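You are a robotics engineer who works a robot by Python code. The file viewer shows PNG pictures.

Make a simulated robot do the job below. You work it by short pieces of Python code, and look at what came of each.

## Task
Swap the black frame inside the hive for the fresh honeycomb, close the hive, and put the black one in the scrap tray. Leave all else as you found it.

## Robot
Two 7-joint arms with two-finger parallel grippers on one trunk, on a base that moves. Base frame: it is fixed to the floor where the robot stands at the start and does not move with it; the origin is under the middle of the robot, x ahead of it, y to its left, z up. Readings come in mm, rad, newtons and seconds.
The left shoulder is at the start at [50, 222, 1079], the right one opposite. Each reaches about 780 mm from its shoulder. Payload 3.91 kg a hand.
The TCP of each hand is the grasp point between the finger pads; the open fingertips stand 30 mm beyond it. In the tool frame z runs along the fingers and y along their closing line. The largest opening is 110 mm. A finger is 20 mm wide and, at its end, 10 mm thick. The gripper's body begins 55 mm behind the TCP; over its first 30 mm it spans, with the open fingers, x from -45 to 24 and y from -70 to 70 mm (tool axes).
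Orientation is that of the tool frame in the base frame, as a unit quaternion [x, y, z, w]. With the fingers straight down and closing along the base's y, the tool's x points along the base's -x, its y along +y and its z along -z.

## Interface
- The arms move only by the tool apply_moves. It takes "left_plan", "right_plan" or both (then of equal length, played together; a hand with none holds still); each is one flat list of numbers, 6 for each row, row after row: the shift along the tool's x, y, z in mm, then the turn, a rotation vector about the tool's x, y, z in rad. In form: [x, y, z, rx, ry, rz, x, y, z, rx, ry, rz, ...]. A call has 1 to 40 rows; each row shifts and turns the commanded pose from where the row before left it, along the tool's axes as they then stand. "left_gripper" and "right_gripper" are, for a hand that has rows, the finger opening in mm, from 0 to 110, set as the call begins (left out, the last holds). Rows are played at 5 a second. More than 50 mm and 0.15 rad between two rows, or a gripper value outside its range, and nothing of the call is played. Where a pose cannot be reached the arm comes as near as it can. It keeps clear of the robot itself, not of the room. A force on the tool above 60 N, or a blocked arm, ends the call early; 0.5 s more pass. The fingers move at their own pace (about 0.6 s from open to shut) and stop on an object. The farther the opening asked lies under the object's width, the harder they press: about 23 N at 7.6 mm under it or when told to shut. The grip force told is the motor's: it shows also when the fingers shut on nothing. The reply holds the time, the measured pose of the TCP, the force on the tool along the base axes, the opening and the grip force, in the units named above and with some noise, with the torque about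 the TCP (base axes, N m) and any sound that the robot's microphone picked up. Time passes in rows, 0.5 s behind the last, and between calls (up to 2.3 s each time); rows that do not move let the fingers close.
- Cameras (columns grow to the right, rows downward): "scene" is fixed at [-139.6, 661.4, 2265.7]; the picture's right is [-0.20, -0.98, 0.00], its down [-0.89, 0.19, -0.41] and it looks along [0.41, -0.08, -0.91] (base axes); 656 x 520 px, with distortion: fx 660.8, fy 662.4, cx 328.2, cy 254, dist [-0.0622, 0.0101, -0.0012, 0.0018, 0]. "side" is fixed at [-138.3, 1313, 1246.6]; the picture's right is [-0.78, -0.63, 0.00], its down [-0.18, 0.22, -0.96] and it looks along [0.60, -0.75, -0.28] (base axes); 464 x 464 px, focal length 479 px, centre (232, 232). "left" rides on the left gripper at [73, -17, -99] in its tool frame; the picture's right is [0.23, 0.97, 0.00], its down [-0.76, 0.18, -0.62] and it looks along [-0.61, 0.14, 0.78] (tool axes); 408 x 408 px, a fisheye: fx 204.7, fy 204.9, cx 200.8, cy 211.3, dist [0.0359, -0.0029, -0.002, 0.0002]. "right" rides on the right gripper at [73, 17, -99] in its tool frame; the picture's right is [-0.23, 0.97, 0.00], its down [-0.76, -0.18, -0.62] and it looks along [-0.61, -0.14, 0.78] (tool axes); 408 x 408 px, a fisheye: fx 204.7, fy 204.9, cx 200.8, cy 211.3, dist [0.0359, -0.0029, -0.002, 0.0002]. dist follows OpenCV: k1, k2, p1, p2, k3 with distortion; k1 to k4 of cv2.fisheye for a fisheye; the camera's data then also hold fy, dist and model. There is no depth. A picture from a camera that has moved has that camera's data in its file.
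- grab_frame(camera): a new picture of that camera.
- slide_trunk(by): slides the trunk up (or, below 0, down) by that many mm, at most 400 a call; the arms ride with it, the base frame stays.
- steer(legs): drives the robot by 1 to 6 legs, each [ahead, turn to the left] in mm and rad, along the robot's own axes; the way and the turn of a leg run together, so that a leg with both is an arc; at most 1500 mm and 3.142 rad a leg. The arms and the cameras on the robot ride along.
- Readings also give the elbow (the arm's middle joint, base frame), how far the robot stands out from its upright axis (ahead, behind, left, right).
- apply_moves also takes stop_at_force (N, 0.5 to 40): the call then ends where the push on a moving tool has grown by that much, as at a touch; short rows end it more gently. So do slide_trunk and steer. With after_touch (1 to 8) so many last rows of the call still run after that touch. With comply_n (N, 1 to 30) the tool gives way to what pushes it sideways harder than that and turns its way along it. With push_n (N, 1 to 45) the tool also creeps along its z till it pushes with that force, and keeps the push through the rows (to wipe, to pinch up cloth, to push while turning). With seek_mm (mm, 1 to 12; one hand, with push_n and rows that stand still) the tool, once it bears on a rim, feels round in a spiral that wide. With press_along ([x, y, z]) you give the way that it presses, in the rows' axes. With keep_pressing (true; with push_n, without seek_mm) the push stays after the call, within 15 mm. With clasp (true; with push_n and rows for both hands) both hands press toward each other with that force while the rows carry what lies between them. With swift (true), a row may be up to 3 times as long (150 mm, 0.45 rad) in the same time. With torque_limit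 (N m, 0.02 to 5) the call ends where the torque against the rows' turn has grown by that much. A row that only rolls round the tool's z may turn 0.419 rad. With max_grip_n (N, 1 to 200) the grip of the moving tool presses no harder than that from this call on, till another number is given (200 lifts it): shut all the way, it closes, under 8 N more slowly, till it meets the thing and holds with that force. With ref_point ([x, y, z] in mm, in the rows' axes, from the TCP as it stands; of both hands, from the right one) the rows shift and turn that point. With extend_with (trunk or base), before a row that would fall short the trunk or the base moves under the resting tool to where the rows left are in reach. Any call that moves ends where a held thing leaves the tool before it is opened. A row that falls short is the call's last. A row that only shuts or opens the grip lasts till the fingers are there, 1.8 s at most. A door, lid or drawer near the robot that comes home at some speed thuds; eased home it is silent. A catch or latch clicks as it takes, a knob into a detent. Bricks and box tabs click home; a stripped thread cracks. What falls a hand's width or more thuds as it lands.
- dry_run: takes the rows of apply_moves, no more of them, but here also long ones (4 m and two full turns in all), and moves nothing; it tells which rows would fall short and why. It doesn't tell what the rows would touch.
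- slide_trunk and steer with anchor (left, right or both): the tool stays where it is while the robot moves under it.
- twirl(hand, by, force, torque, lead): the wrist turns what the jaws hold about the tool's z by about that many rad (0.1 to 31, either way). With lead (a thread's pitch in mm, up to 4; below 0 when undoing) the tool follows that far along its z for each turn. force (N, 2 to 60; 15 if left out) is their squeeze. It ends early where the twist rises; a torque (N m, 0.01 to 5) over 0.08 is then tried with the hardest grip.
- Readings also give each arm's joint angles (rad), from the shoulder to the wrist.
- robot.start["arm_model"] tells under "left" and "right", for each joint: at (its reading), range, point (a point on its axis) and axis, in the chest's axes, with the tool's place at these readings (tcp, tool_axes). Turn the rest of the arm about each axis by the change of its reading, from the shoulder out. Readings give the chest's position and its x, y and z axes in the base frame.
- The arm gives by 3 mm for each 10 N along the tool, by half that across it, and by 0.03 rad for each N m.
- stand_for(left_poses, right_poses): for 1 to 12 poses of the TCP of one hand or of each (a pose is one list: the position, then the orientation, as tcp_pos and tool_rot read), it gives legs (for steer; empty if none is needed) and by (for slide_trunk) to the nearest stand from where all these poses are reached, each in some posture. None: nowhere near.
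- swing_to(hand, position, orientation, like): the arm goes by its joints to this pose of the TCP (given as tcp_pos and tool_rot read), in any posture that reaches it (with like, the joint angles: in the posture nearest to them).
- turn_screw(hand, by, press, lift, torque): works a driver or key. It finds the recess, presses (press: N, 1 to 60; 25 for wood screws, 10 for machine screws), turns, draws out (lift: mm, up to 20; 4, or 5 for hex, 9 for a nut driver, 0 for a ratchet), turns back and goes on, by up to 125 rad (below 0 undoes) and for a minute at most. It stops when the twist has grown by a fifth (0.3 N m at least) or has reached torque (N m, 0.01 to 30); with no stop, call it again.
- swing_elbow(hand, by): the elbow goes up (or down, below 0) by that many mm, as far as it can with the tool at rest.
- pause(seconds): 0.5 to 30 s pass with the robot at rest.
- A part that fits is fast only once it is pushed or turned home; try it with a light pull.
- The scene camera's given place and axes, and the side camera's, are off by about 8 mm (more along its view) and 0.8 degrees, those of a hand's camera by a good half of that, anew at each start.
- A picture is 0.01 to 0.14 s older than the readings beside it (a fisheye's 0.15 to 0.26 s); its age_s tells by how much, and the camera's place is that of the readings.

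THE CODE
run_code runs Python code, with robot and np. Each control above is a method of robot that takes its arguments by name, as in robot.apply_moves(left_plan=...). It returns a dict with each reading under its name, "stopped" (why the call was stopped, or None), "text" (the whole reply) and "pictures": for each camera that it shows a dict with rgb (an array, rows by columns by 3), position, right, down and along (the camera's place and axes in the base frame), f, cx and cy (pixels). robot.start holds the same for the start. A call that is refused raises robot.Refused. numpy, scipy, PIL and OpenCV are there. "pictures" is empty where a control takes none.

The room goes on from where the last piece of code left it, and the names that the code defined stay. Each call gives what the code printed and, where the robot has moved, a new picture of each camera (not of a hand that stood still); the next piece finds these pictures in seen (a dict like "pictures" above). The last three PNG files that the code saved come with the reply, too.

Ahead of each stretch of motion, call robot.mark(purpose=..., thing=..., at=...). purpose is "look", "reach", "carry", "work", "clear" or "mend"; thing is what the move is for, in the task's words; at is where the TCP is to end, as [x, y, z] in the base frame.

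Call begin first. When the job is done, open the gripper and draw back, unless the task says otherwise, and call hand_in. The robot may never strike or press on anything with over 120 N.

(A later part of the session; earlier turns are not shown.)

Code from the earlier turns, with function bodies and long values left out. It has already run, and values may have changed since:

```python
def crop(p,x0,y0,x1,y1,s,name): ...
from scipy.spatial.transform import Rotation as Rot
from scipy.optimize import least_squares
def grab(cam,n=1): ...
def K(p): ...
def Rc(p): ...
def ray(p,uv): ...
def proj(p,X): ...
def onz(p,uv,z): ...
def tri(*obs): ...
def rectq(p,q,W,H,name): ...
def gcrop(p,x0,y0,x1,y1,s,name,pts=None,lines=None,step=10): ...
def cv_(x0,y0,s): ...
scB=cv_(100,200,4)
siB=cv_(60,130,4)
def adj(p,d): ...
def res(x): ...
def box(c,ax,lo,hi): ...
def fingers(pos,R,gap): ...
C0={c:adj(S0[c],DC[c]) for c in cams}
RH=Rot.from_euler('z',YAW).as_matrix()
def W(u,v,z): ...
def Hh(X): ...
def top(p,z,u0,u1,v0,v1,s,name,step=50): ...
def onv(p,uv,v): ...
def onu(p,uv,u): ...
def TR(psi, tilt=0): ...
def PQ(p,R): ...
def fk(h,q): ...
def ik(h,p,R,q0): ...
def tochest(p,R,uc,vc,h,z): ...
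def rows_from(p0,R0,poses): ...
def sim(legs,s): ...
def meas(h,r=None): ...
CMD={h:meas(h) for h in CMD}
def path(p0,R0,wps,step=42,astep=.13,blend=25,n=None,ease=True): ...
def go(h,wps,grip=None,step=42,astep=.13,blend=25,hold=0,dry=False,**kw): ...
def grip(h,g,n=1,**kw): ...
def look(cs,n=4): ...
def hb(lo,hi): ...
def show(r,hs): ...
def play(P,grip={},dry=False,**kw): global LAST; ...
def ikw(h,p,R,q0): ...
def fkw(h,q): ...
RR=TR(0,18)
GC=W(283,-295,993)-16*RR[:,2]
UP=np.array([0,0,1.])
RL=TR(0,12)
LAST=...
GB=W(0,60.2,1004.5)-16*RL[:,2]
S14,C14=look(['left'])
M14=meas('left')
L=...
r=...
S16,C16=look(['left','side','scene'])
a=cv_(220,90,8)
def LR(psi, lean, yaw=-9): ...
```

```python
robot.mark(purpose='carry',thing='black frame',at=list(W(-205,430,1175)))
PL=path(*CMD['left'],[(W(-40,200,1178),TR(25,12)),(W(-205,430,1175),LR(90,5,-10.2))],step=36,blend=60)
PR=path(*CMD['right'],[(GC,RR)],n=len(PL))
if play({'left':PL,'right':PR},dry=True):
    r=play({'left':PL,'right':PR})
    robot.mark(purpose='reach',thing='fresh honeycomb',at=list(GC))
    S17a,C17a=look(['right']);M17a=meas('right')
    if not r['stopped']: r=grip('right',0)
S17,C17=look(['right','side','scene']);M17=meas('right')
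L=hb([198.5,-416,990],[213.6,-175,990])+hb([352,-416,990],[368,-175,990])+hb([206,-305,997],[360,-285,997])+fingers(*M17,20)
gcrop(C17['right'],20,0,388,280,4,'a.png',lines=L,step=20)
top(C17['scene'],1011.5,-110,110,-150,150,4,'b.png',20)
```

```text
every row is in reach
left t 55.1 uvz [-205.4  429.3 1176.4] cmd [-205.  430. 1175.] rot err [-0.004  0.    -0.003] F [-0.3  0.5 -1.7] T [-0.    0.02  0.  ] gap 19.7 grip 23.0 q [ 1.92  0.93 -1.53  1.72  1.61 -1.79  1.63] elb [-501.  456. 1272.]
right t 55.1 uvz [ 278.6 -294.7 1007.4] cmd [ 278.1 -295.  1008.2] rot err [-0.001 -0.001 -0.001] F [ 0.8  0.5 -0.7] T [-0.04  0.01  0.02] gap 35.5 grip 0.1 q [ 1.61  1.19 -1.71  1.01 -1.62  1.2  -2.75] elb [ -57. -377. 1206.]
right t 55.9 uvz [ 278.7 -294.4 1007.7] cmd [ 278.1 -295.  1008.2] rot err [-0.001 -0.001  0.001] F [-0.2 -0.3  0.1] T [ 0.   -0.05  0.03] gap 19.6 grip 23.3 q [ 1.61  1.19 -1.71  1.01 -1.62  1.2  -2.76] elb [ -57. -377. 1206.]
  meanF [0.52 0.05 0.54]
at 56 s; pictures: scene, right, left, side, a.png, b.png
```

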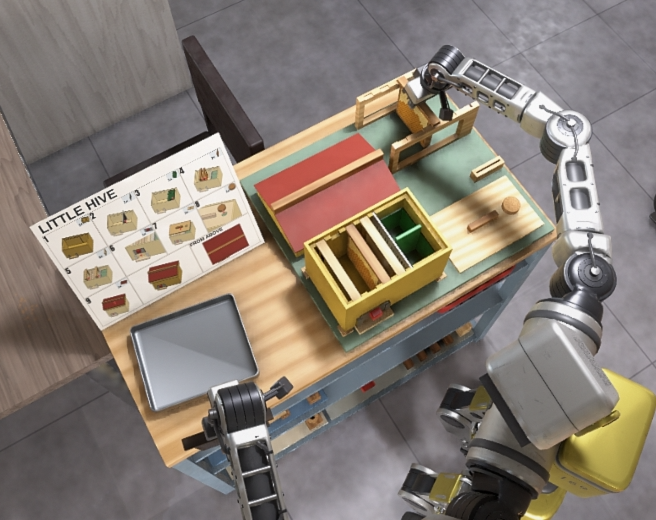

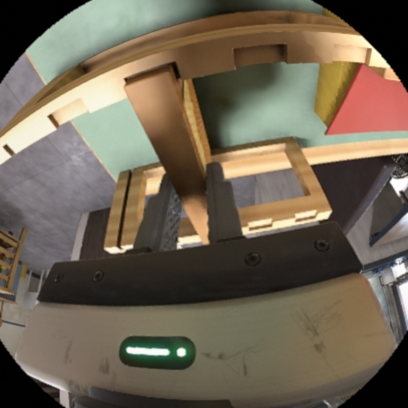

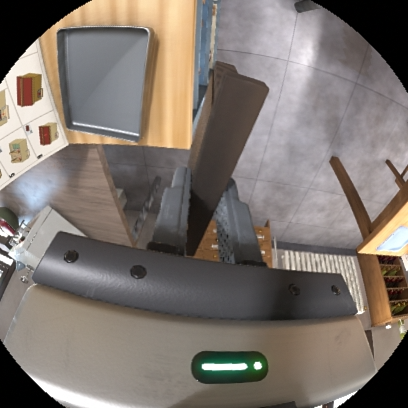

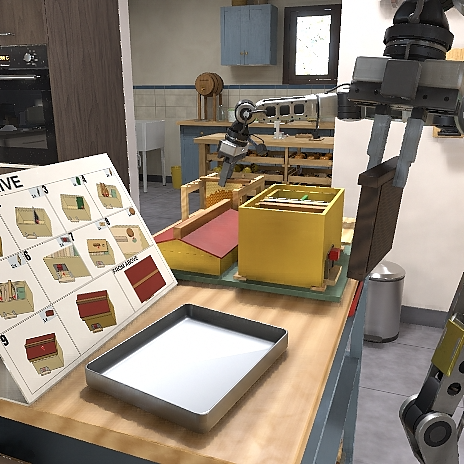

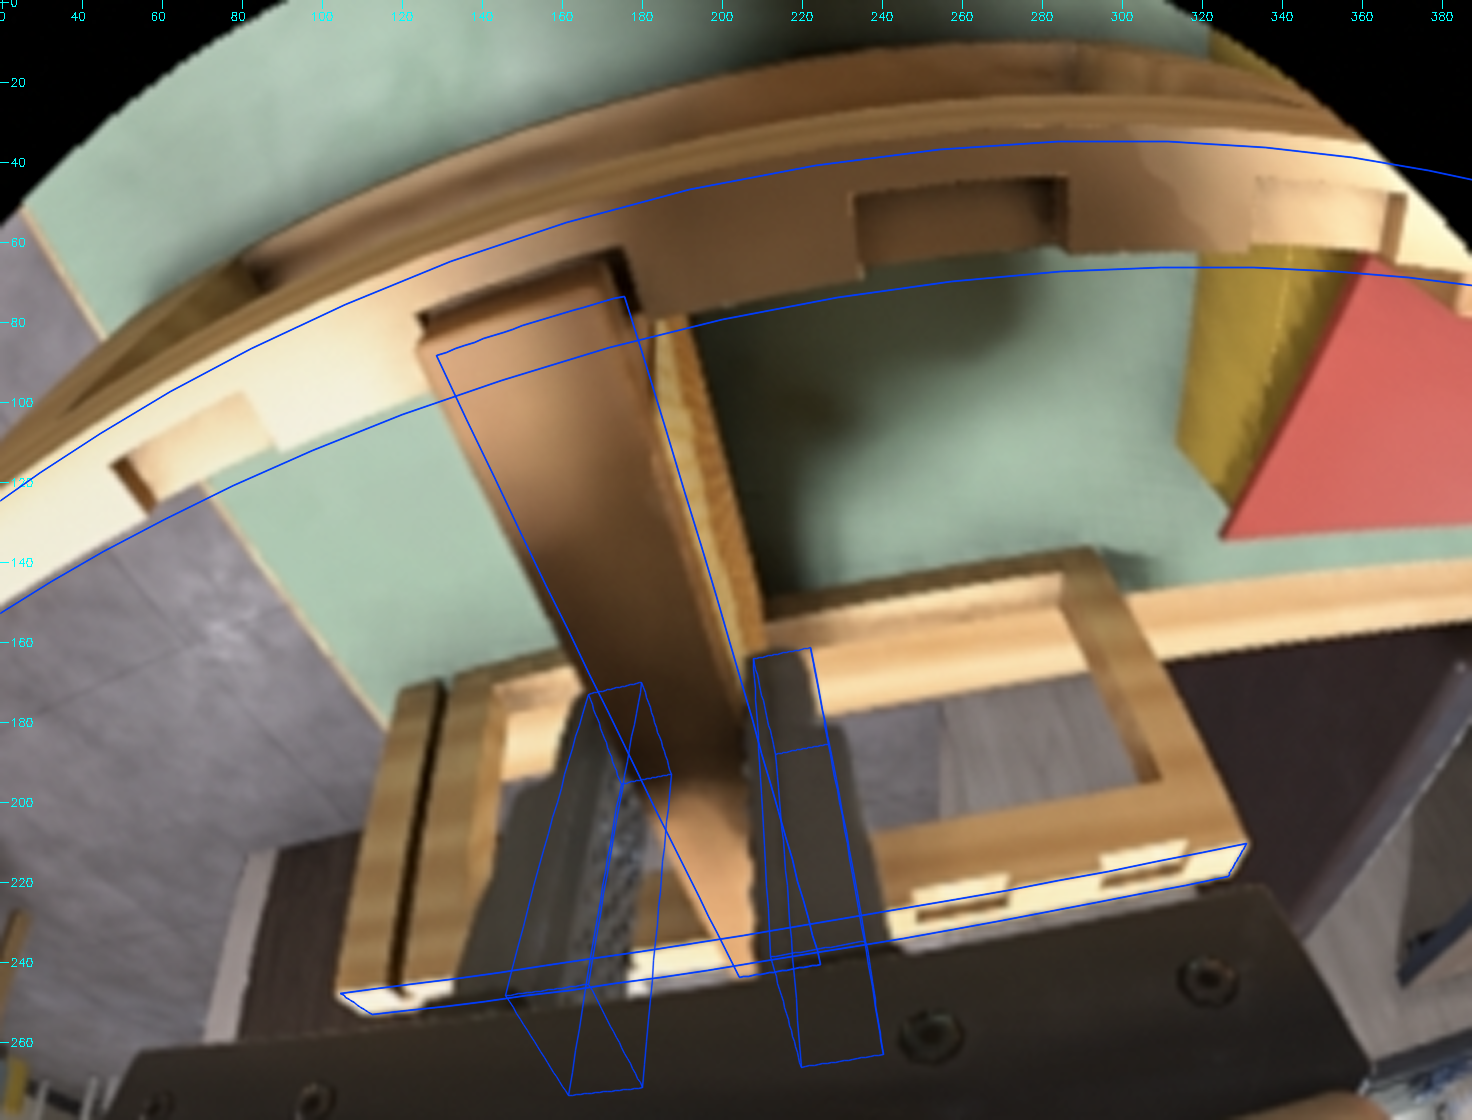

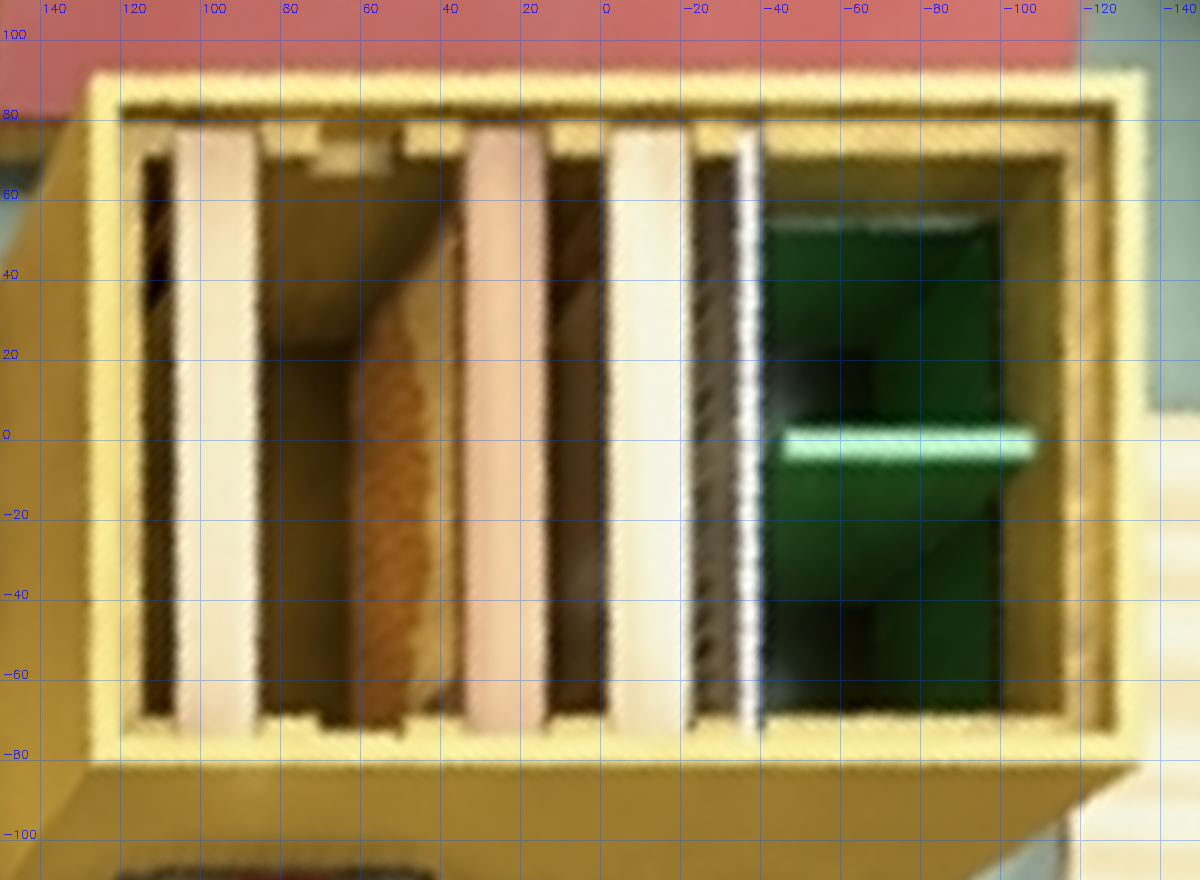

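```python
SEAT=W(-0.3,60,1007.5)-16*RR[:,2]
robot.mark(purpose='carry',thing='fresh honeycomb',at=list(SEAT))
P=path(*CMD['right'],[(GC+10*UP,RR)],step=6,ease=False)
P+=path(*P[-1],[(GC+172*UP,RR),(SEAT+152*UP,RR)],step=32,blend=38)
P+=[P[-1]]
if play({'right':P},dry=True): r=play({'right':P})
S18,C18=look(['right','side','scene']);M18=meas('right')
L=hb([-85,-130,1025],[85,130,1025])
for v in (-11.7,24.3,60.3,96.3): L+=hb([-77,v-10,1011],[77,v+10,1011])
L2=hb([-77.3,50,1153.5],[76.7,70,1163.5])+hb([-64,52,1047.5],[63.5,68,1153.5])
gcrop(C18['right'],20,0,388,280,4,'a.png',lines=L+L2,step=20)
gcrop(C18['side'],220,90,360,230,8,'b.png',lines=L2)
```

```text
every row is in reach
right t 61.1 uvz [  -5.8   59.7 1173.9] cmd [  -5.2   60.  1174.7] rot err [ 0.002  0.003 -0.   ] F [ 0.1 -1.  -0.8] T [-0.01 -0.02  0.03] gap 19.6 grip 23.7 q [ 2.    0.6  -1.61  1.81 -1.49  1.74 -1.42] elb [ -27. -227. 1314.]
at 61 s; pictures: scene, right, side, a.png, b.png
```

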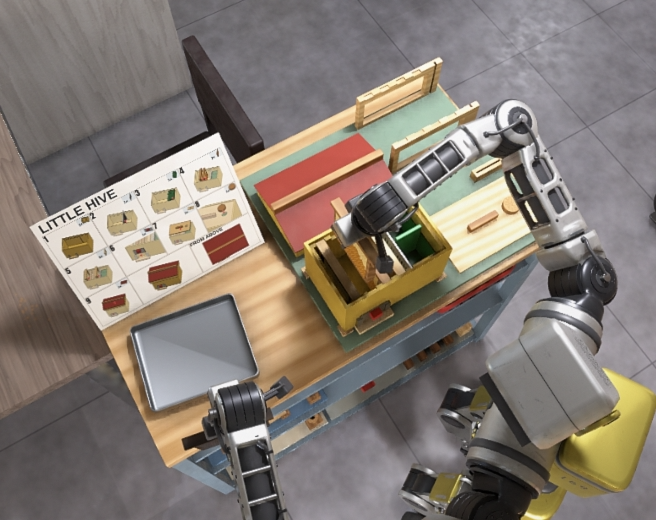

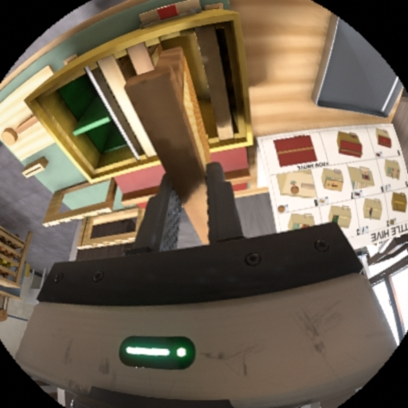

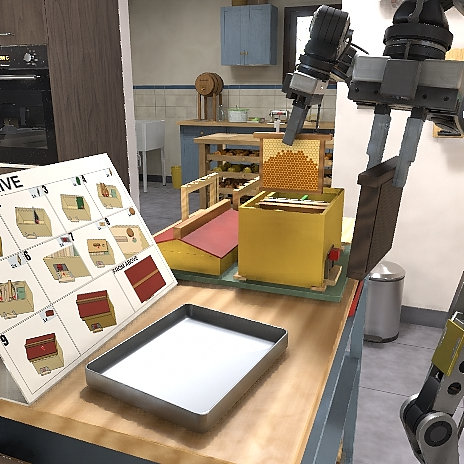

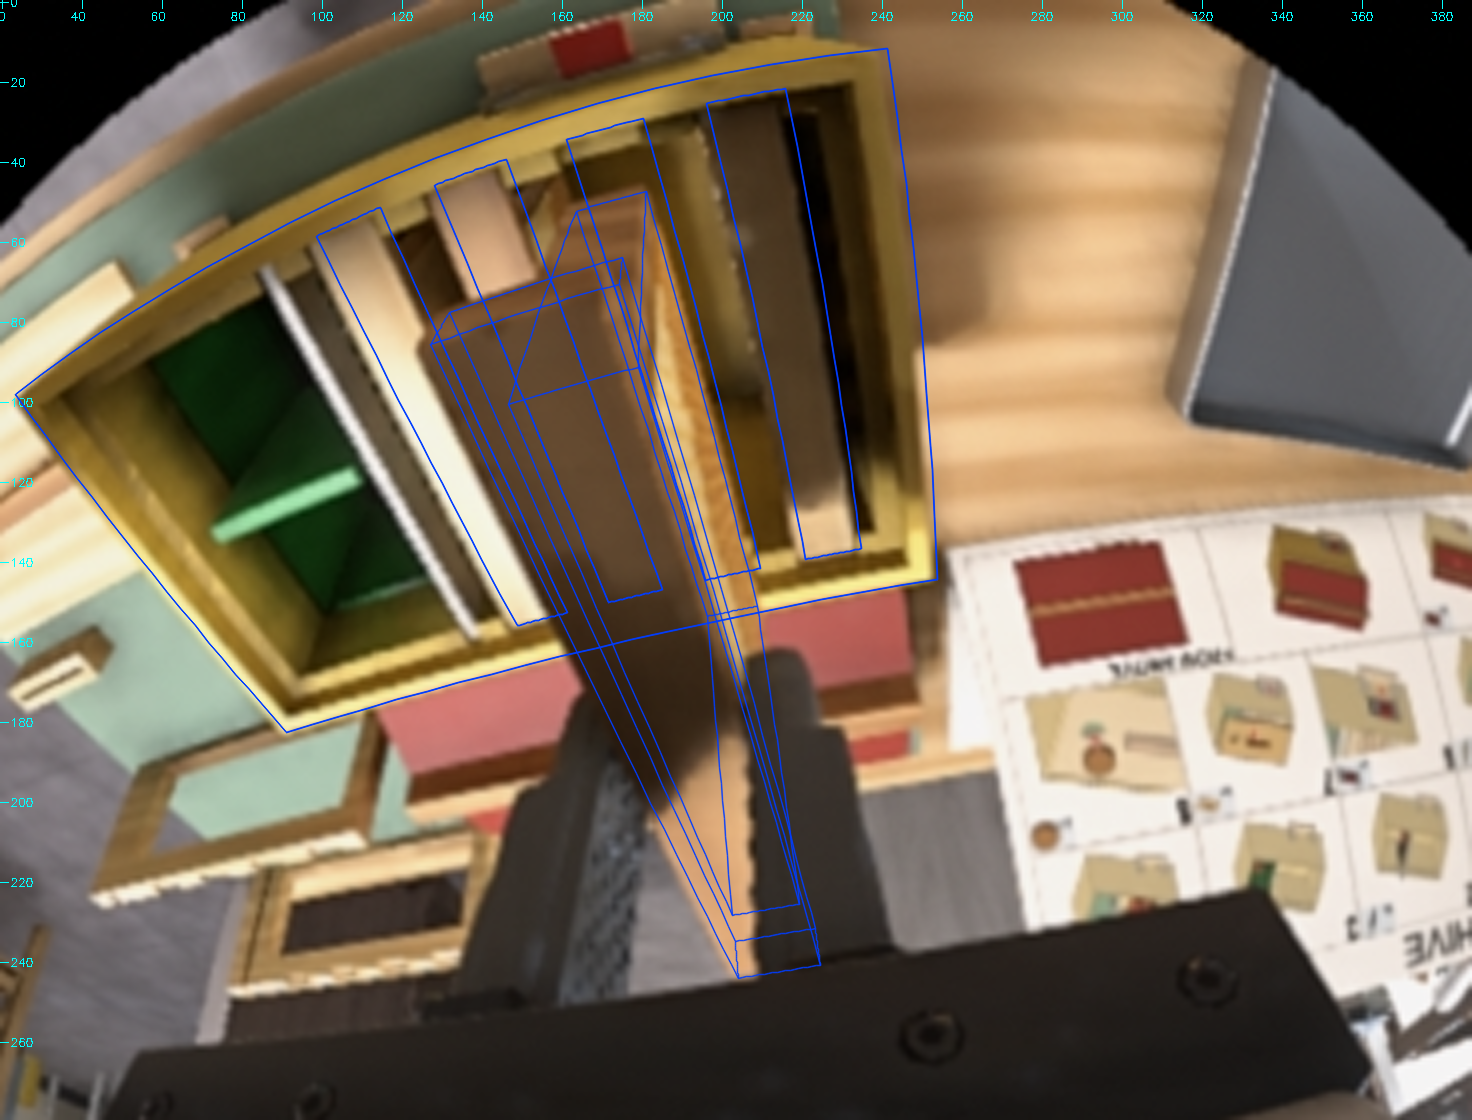

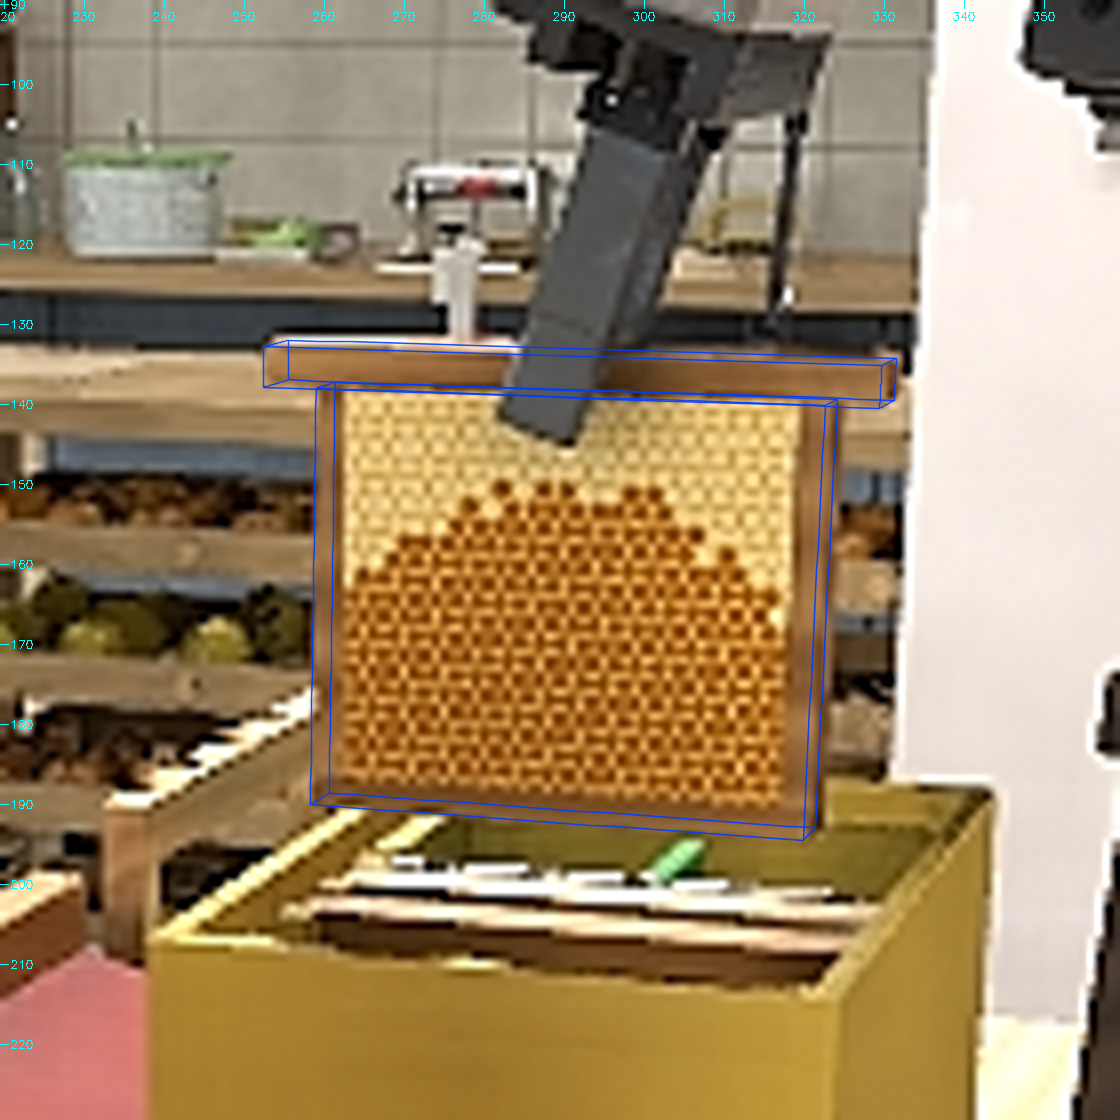

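```python
SEAT=W(0,60,1007.5)-16*RR[:,2]
r=go('right',[(SEAT+28*UP,RR)],step=15,hold=1)
S19,C19=look(['right','side','scene']);M19=meas('right')
L2=hb([-77.3,50,1029.5],[76.7,70,1039.5])
gcrop(C19['right'],20,0,388,280,4,'a.png',lines=L+L2+hb([-78.5,-123,1025],[78.5,123,1025]),step=20)
gcrop(C19['right'],80,20,260,130,8,'b.png',step=20)
gcrop(C19['side'],230,160,350,230,11,'c.png',lines=L2)
```

```text
right t 63.5 uvz [  -4.4   59.3 1050. ] cmd [  -4.9   60.  1050.7] rot err [ 0.002  0.003 -0.   ] F [ 0.2  0.3 -2. ] T [-0.02  0.02 -0.01] gap 19.6 grip 23.2 q [ 1.8   0.63 -1.76  1.93 -1.72  1.53 -1.3 ] elb [ -14. -222. 1261.]
at 64 s; pictures: scene, right, side, a.png, b.png, c.png
```

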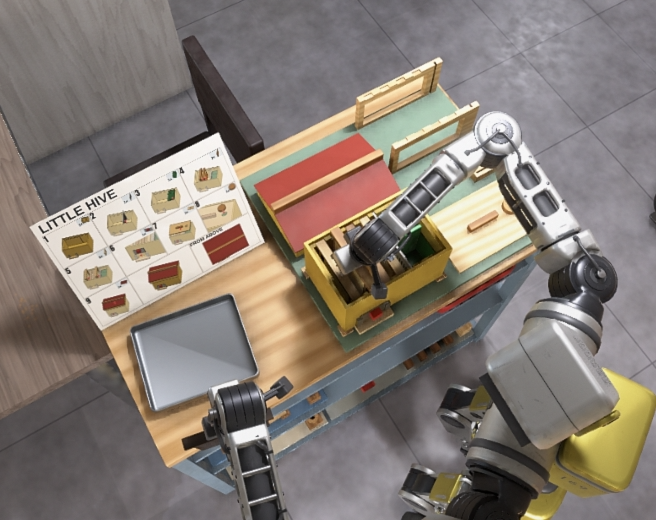

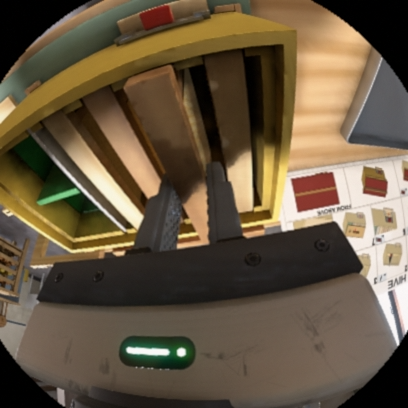

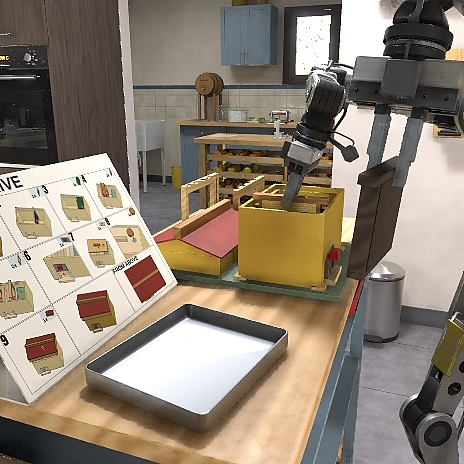

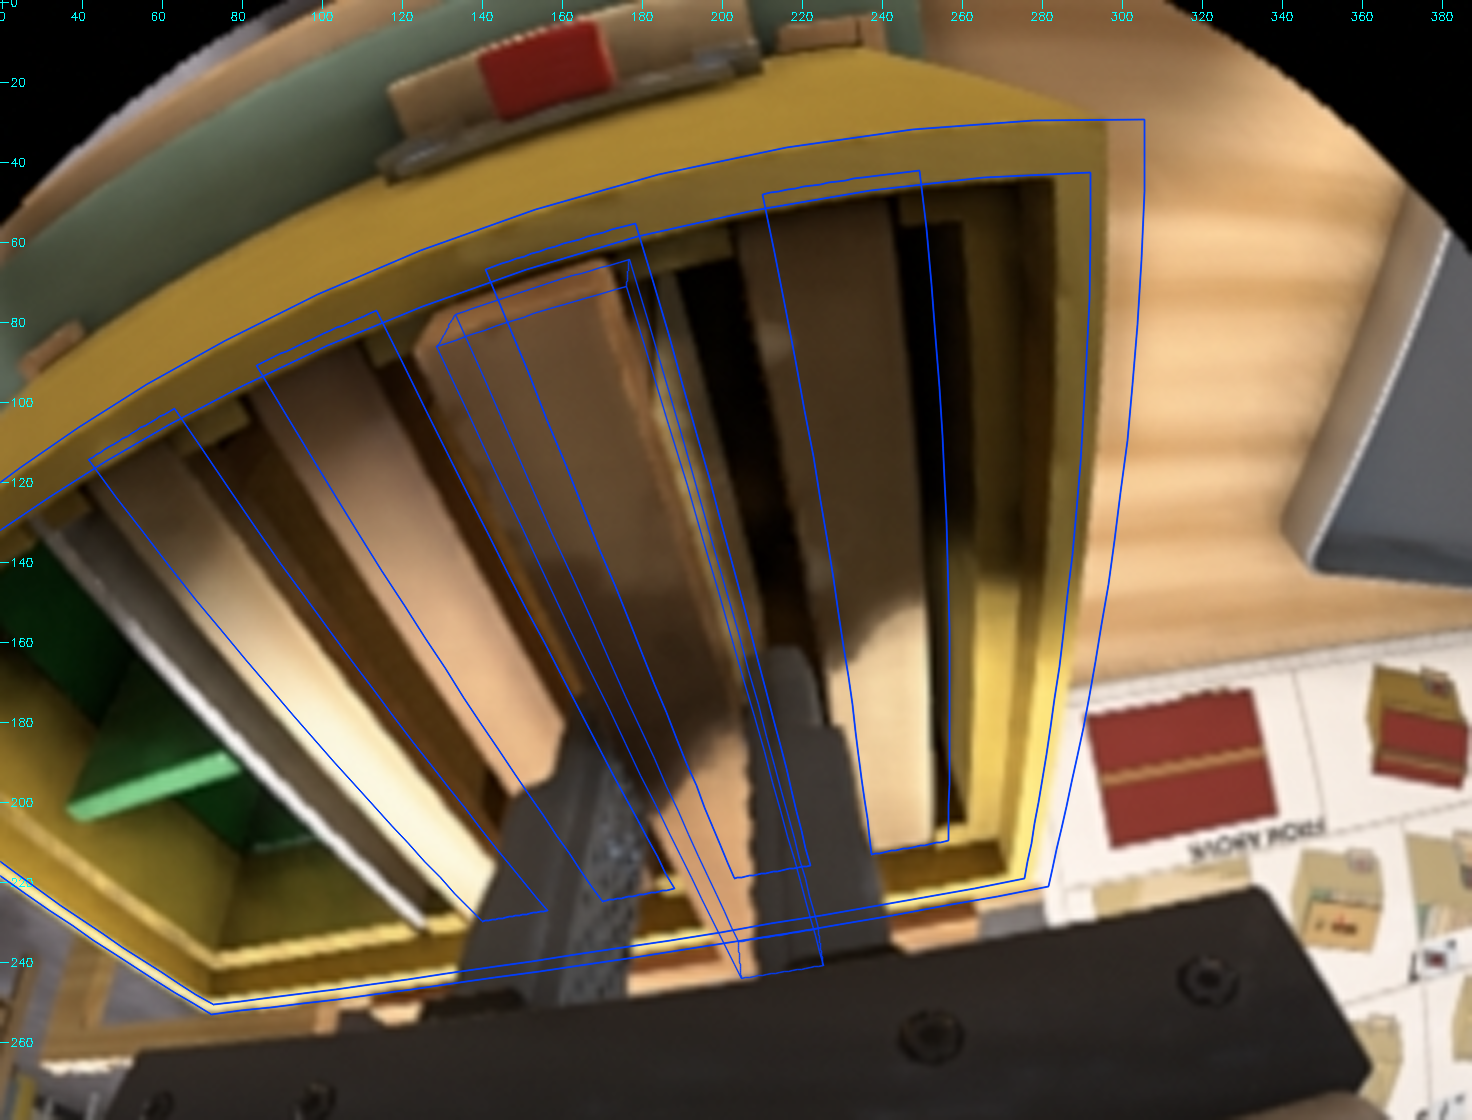

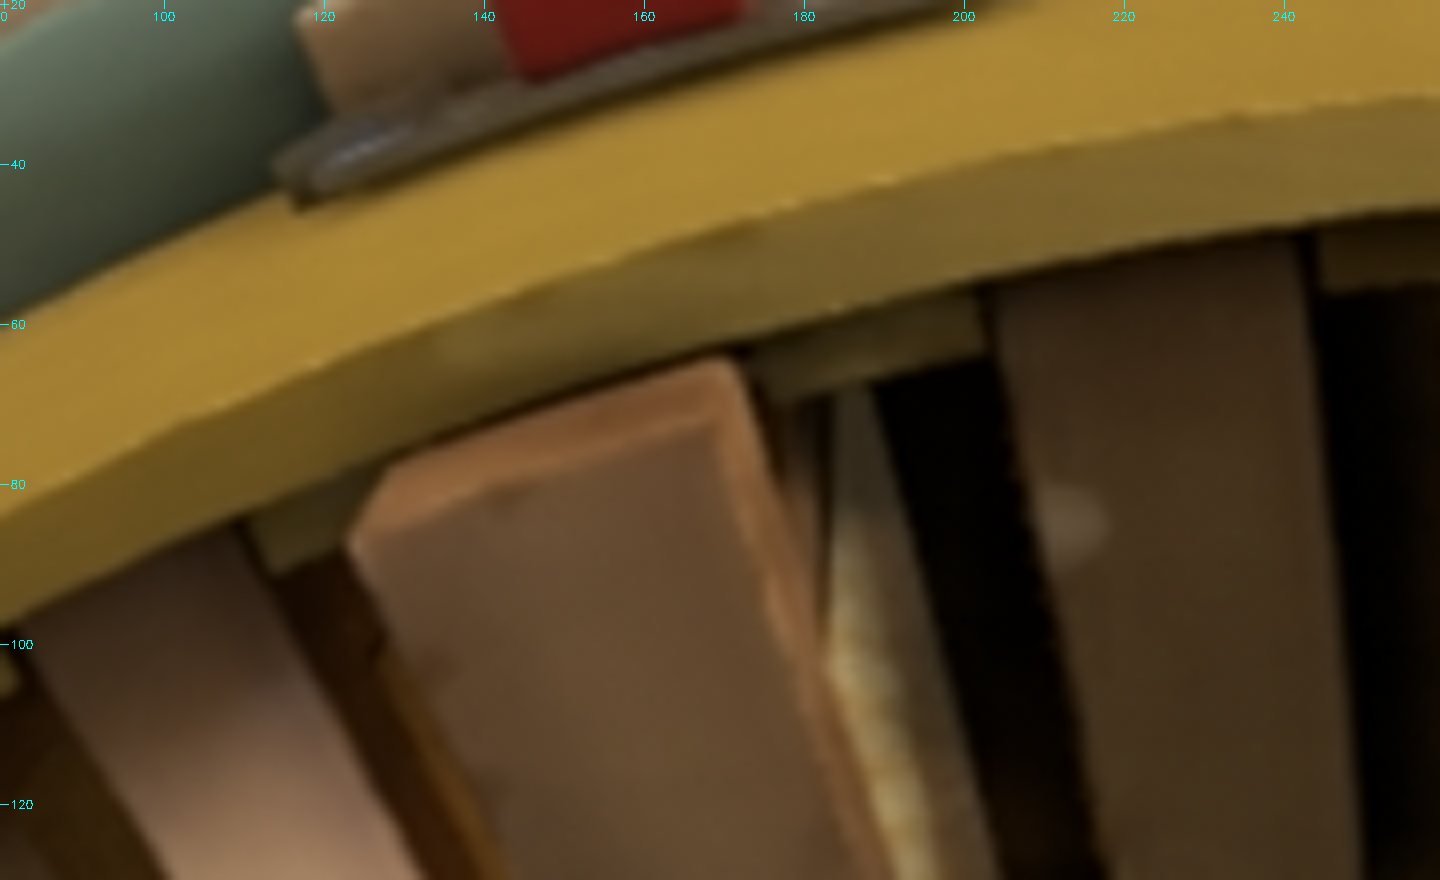

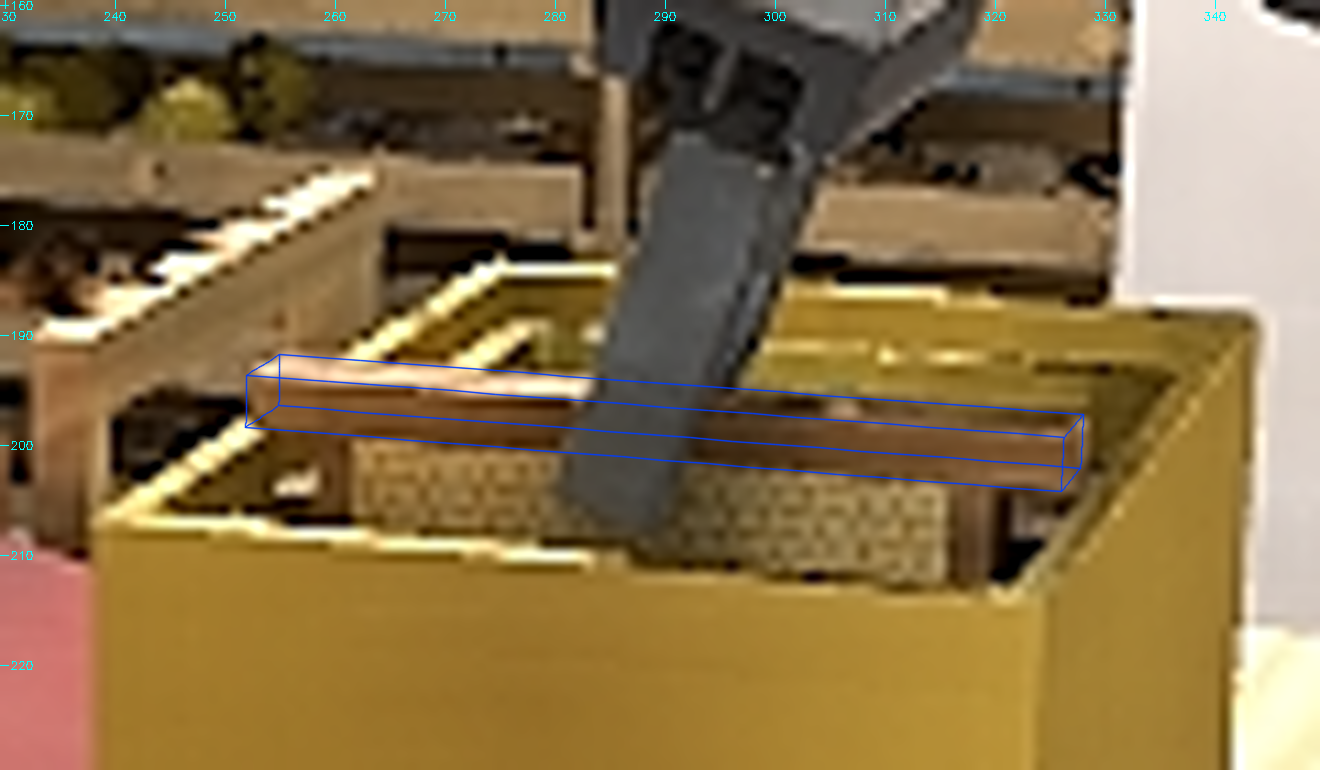

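```python
im=dict(C19['right']);im['rgb']=(255*(im['rgb']/255.)**.65).astype(np.uint8)
gcrop(im,20,0,320,270,5,'a.png',step=20)
a=cv_(20,0,4);b=cv_(80,20,8)
def f(x):
    c=adj(C19['right'],x[:6]);ui,uo,vi,vo,ul,zl,bu,bv,bz,hl=x[6:]
    O=[((-uo,vo,1025),a(1106,122)),((-ui,vi,1025),a(1055,179)),((ui,vi,1025),a(1008,870)),((uo,vo,1025),a(1030,880)),((ui,-vi,1025),a(212,1000)),
       ((-ul,85,zl),b(984,352)),((-ul,107,zl),b(1322,292)),((-ul,71,zl),b(787,405)),((-ul,35,zl),b(275,575)),((-ul,13,zl),a(247,418)),((ul,-vi+8,zl),a(216,955)),((ul,vi-8,zl),a(966,824)),
       ((bu-hl,bv+10,bz-10),b(732,353)),((bu-hl,bv-10,bz-10),b(392,465)),((bu-hl,bv+10,bz),b(715,412)),((bu-hl,bv-10,bz),b(347,535)),((bu+hl,bv-10,bz),a(735,973))]
    return np.r_[np.ravel([proj(c,W(*X))-u for X,u in O]),(uo-85)*2,(hl-77)*2,(bz-1040)*1]
s=least_squares(f,np.r_[np.zeros(6),78.5,85,123,130,70,1011,0,60,1040,77]);print(s.x,s.fun.round(1))
```

```text
[   3.22    -0.65    -2.55    -0.009    0.001    0.005   78.175   85.023  122.905  129.566   70.579 1013.357   -1.896   61.369 1040.293   77.157] [-0.   0.1 -0.2 -0.1 -0.   0.4  0.1  0.1 -0.7 -0.1  0.5 -0.2  0.7 -0.  -1.6 -0.3 -0.1 -0.4  0.9  1.   0.5  0.   0.4 -0.3 -0.2  0.2 -0.5  0.3  0.8 -0.3  0.2
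 -0.1 -0.8 -0.4  0.   0.3  0.3]
at 64 s; pictures: a.png
```

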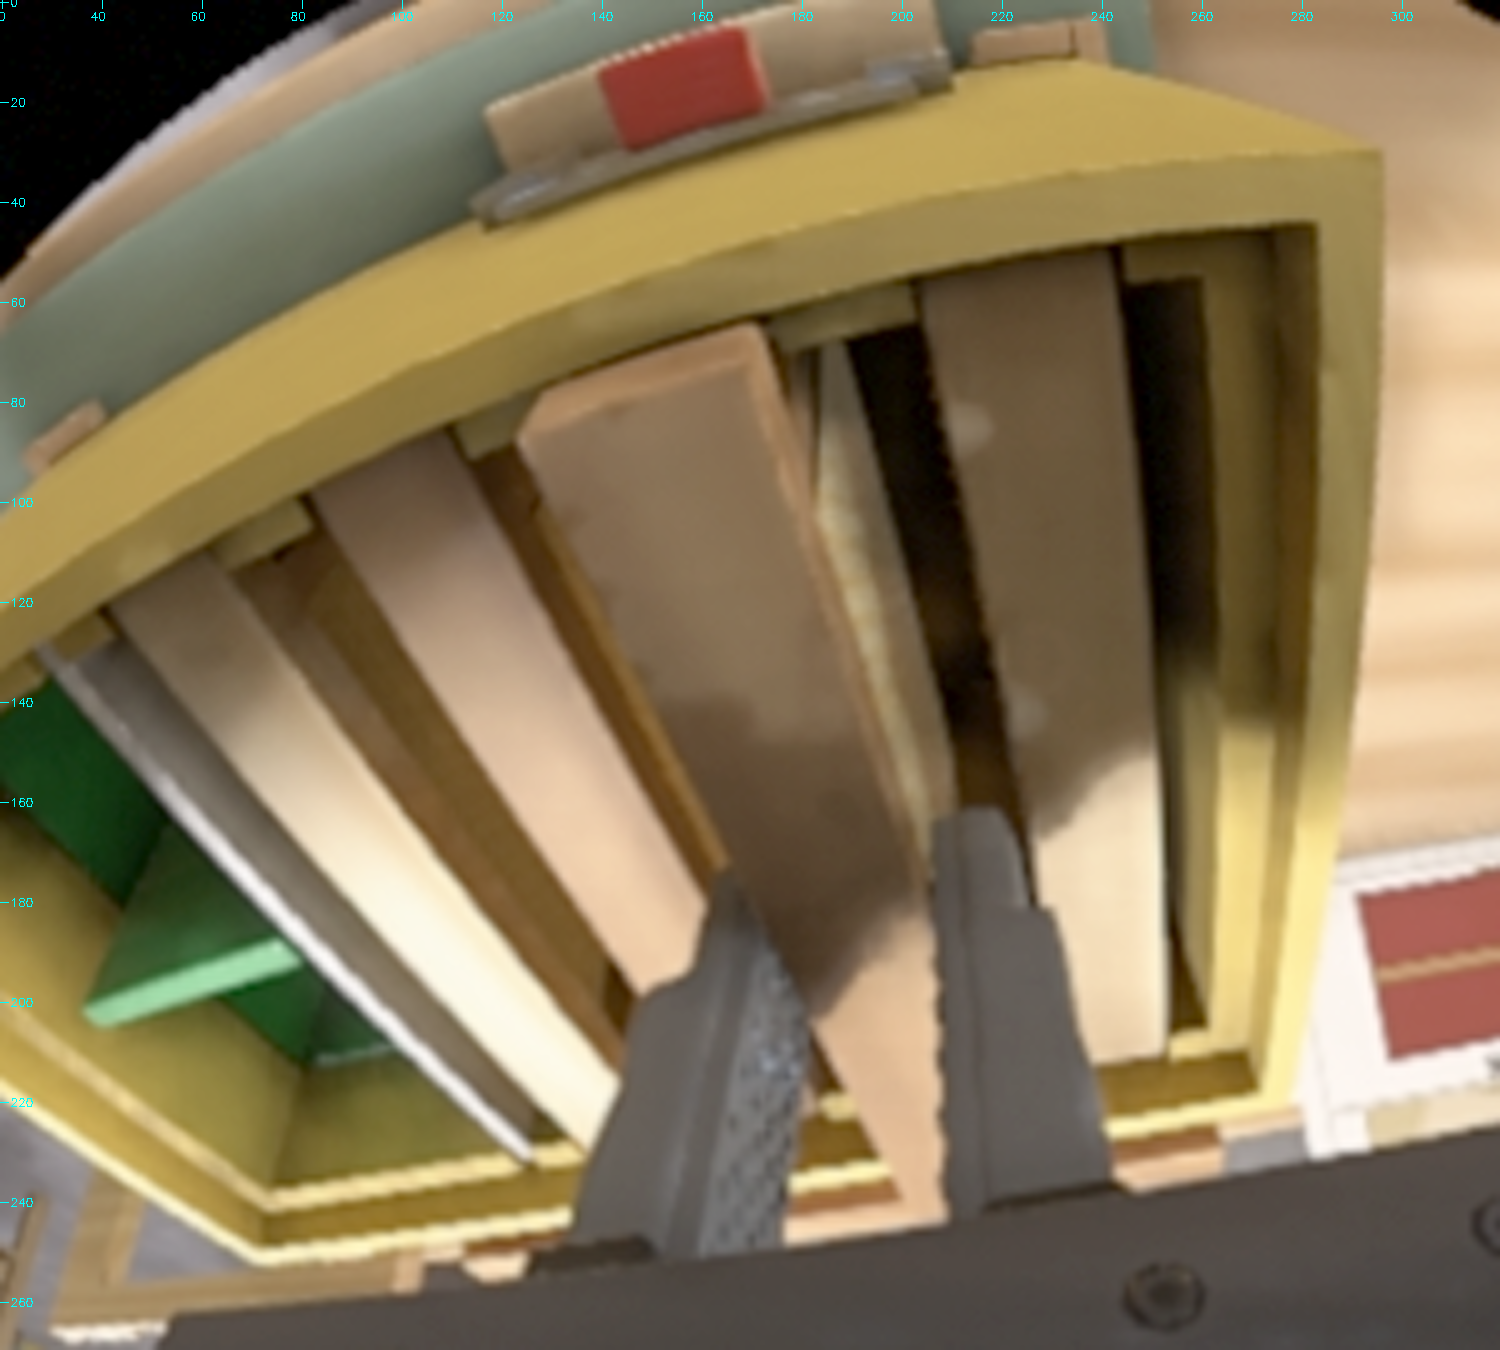

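```python
from scipy.ndimage import map_coordinates,gaussian_filter
def edgepts(p,A,B,n=12,rng=2.2,thr=3):
    im=p['rgb'].astype(float);X=np.linspace(A,B,n);U=proj(p,X);U2=proj(p,X+(np.array(B)-A)*1e-3);out=[]
    for t,u,u2 in zip(np.linspace(0,1,n),U,U2):
        d=(u2-u)/np.linalg.norm(u2-u);nr=np.array([-d[1],d[0]]);ss=np.arange(-rng-1,rng+1.01,.1)
        pr=np.mean([[map_coordinates(im[...,k],[u[1]+ss*nr[1]+j*d[1],u[0]+ss*nr[0]+j*d[0]],order=1) for k in range(3)] for j in (-1.5,-.5,.5,1.5)],0)
        g=np.linalg.norm(pr[:,20:]-pr[:,:-20],axis=0);g=gaussian_filter(g,3,mode='nearest');i=g.argmax()
        if g[i]>thr and 0<i<len(g)-1: out.append((t,u+ss[i+10]*nr,nr))
    return out
def edgefit(p,model,x0,prior,it=3,name=None,win=(20,0,320,270,5)):
    x=np.array(x0,float)
    for k in range(it):
        c=adj(p,x[:6]);E=[edgepts(c,W(*A),W(*B),rng=2.2 if k==0 else 1.4) for A,B in model(x)]
        def f(x):
            c=adj(p,x[:6]);r=[]
            for (A,B),e in zip(model(x),E):
                if not e: continue
                A=W(*A);B=W(*B);U=proj(c,[A+t*(B-A) for t,_,_ in e]).reshape(-1,2);r+=[(q-u)@nr for q,(t,u,nr) in zip(U,e)]
            return np.r_[r,prior(x)]
        s=least_squares(f,x,loss='soft_l1',f_scale=.3,x_scale='jac');x=s.x
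    print('med',np.median(abs(s.fun)).round(2),[len(e) for e in E])
    if name:
        c=adj(p,x[:6]);c['rgb']=(255*(c['rgb']/255.)**.65).astype(np.uint8);gcrop(c,*win,name,lines=[(W(*A),W(*B)) for A,B in model(x)],step=20)
    return x
def model(x):
    ui,uo,vi,vo,ul,zl,bu,bv,bz,hl,w,zf,by,bh=x[6:]
    B=lambda u,v,z:(bu+u,bv+v+by*u/77,bz+z)
    return [((-uo,-15,1025),(-uo,125,1025)),((-ui,-15,1025),(-ui,45,1025)),((-ui,75,1025),(-ui,118,1025)),((-80,vo,1025),(80,vo,1025)),((-74,vi,1025),(70,vi,1025)),
     ((ui,-115,1025),(ui,-20,1025)),((ui,90,1025),(ui,118,1025)),((uo,-115,1025),(uo,-20,1025)),((20,-vi,1025),(72,-vi,1025)),((20,-vo,1025),(72,-vo,1025)),
     ((-ul,73,zl),(-ul,83,zl)),((-ul,1,zl),(-ul,11,zl)),((ul,-108,zl),(ul,-45,zl)),
     ((-66,96-w,zf),(20,96-w,zf)),((-66,96+w,zf),(66,96+w,zf)),((-66,24-w,zf),(25,24-w,zf)),((-66,-12-w,zf),(66,-12-w,zf)),((-66,24+w,zf),(10,24+w,zf)),((-66,-12+w,zf),(50,-12+w,zf)),
     (B(-hl,-8,-bh),B(-hl,8,-bh)),(B(-hl,-8,0),B(-hl,8,0)),(B(-73,-w,0),B(-25,-w,0)),(B(18,-w,0),B(66,-w,0)),(B(-73,w,0),B(-25,w,0)),(B(-75,w,-bh),B(-40,w,-bh))]
x=edgefit(C19['right'],model,np.r_[s.x,10,1012,0,10],lambda x:[(x[15]-77)*5],name='a.png')
print(x[:6]);print(dict(zip('ui,uo,vi,vo,ul,zl,bu,bv,bz,hl,w,zf,by,bh'.split(','),x[6:].round(2))))
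X19=x
```

```text
med 0.15 [12, 12, 12, 12, 12, 11, 12, 8, 12, 12, 12, 12, 12, 12, 12, 12, 12, 12, 12, 12, 12, 11, 10, 7, 10]
[ 4.534  0.265 -1.218 -0.001 -0.004  0.001]
{'ui': np.float64(77.56), 'uo': np.float64(84.2), 'vi': np.float64(123.08), 'vo': np.float64(129.92), 'ul': np.float64(69.59), 'zl': np.float64(1013.08), 'bu': np.float64(0.09), 'bv': np.float64(60.98), 'bz': np.float64(1038.81), 'hl': np.float64(77.0), 'w': np.float64(9.93), 'zf': np.float64(1011.89), 'by': np.float64(-0.26), 'bh': np.float64(13.32)}
at 64 s; pictures: a.png
```

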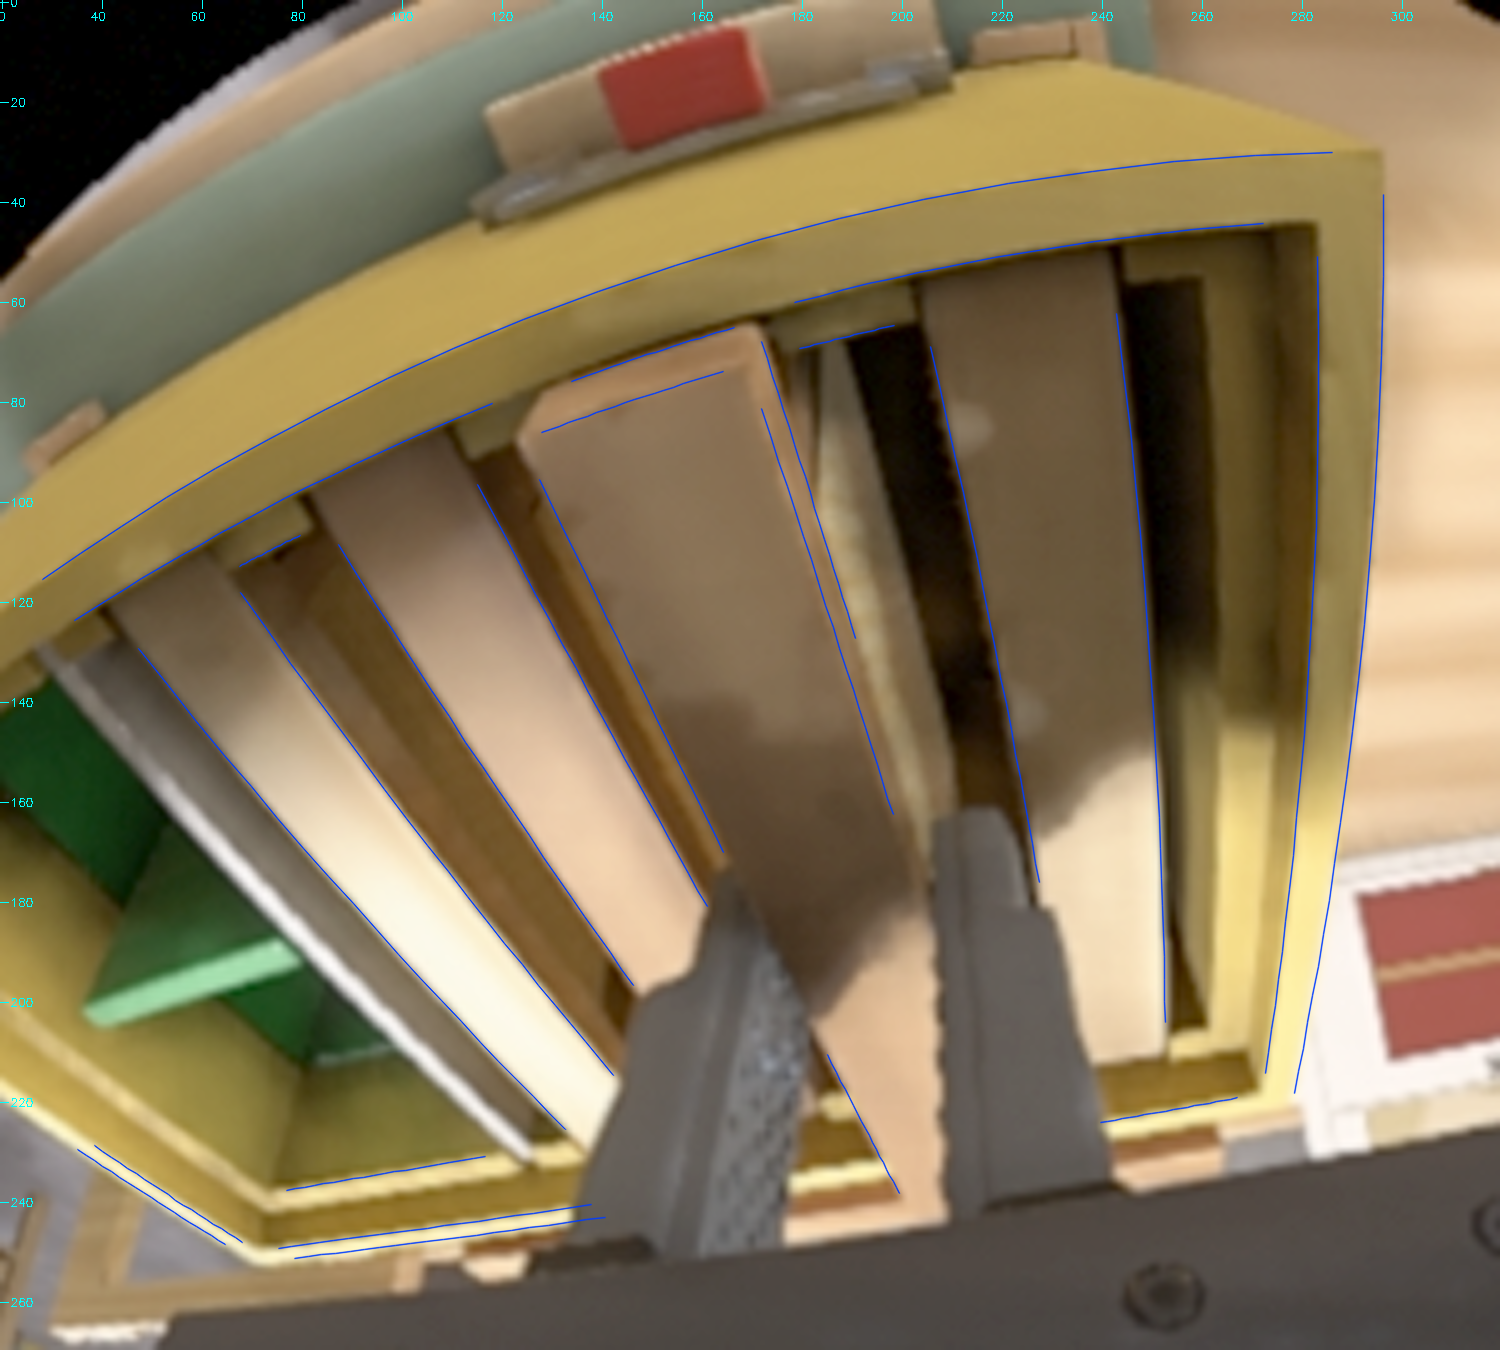

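```python
SEAT=W(0.7,59.2,1007.5)-16*RR[:,2]
r=go('right',[(SEAT+25*UP,RR),(SEAT-3*UP,RR)],step=4,blend=1,stop_at_force=4)
print(Hh(SEAT))
S20,C20=look(['right','side','scene']);M20=meas('right')
im=dict(C20['right']);im['rgb']=(255*(im['rgb']/255.)**.65).astype(np.uint8)
gcrop(im,0,0,340,280,4,'a.png',step=20)
```

```text
right t 65.5 uvz [  -4.6   59.6 1031.1] cmd [  -4.2   59.2 1031.1] rot err [-0.     0.001 -0.   ] F [-0.1 -1.8 -1.5] T [-0.02  0.01 -0.05] gap 19.6 grip 22.9 q [ 1.77  0.63 -1.78  1.93 -1.76  1.51 -1.29] elb [ -12. -223. 1251.]
STOP stopped in row 7 (right hand): the force on the tool changed by as much as was asked; the commanded pose now lies on the row's line, as far along as the tool got {'stopped in row 7 (right hand)': "the force on the tool changed by as much as was asked; the commanded pose now lies on the row's line, as far along as the tool got"}
[  -4.244   59.2   1022.717]
at 65 s; pictures: scene, right, side, a.png
```

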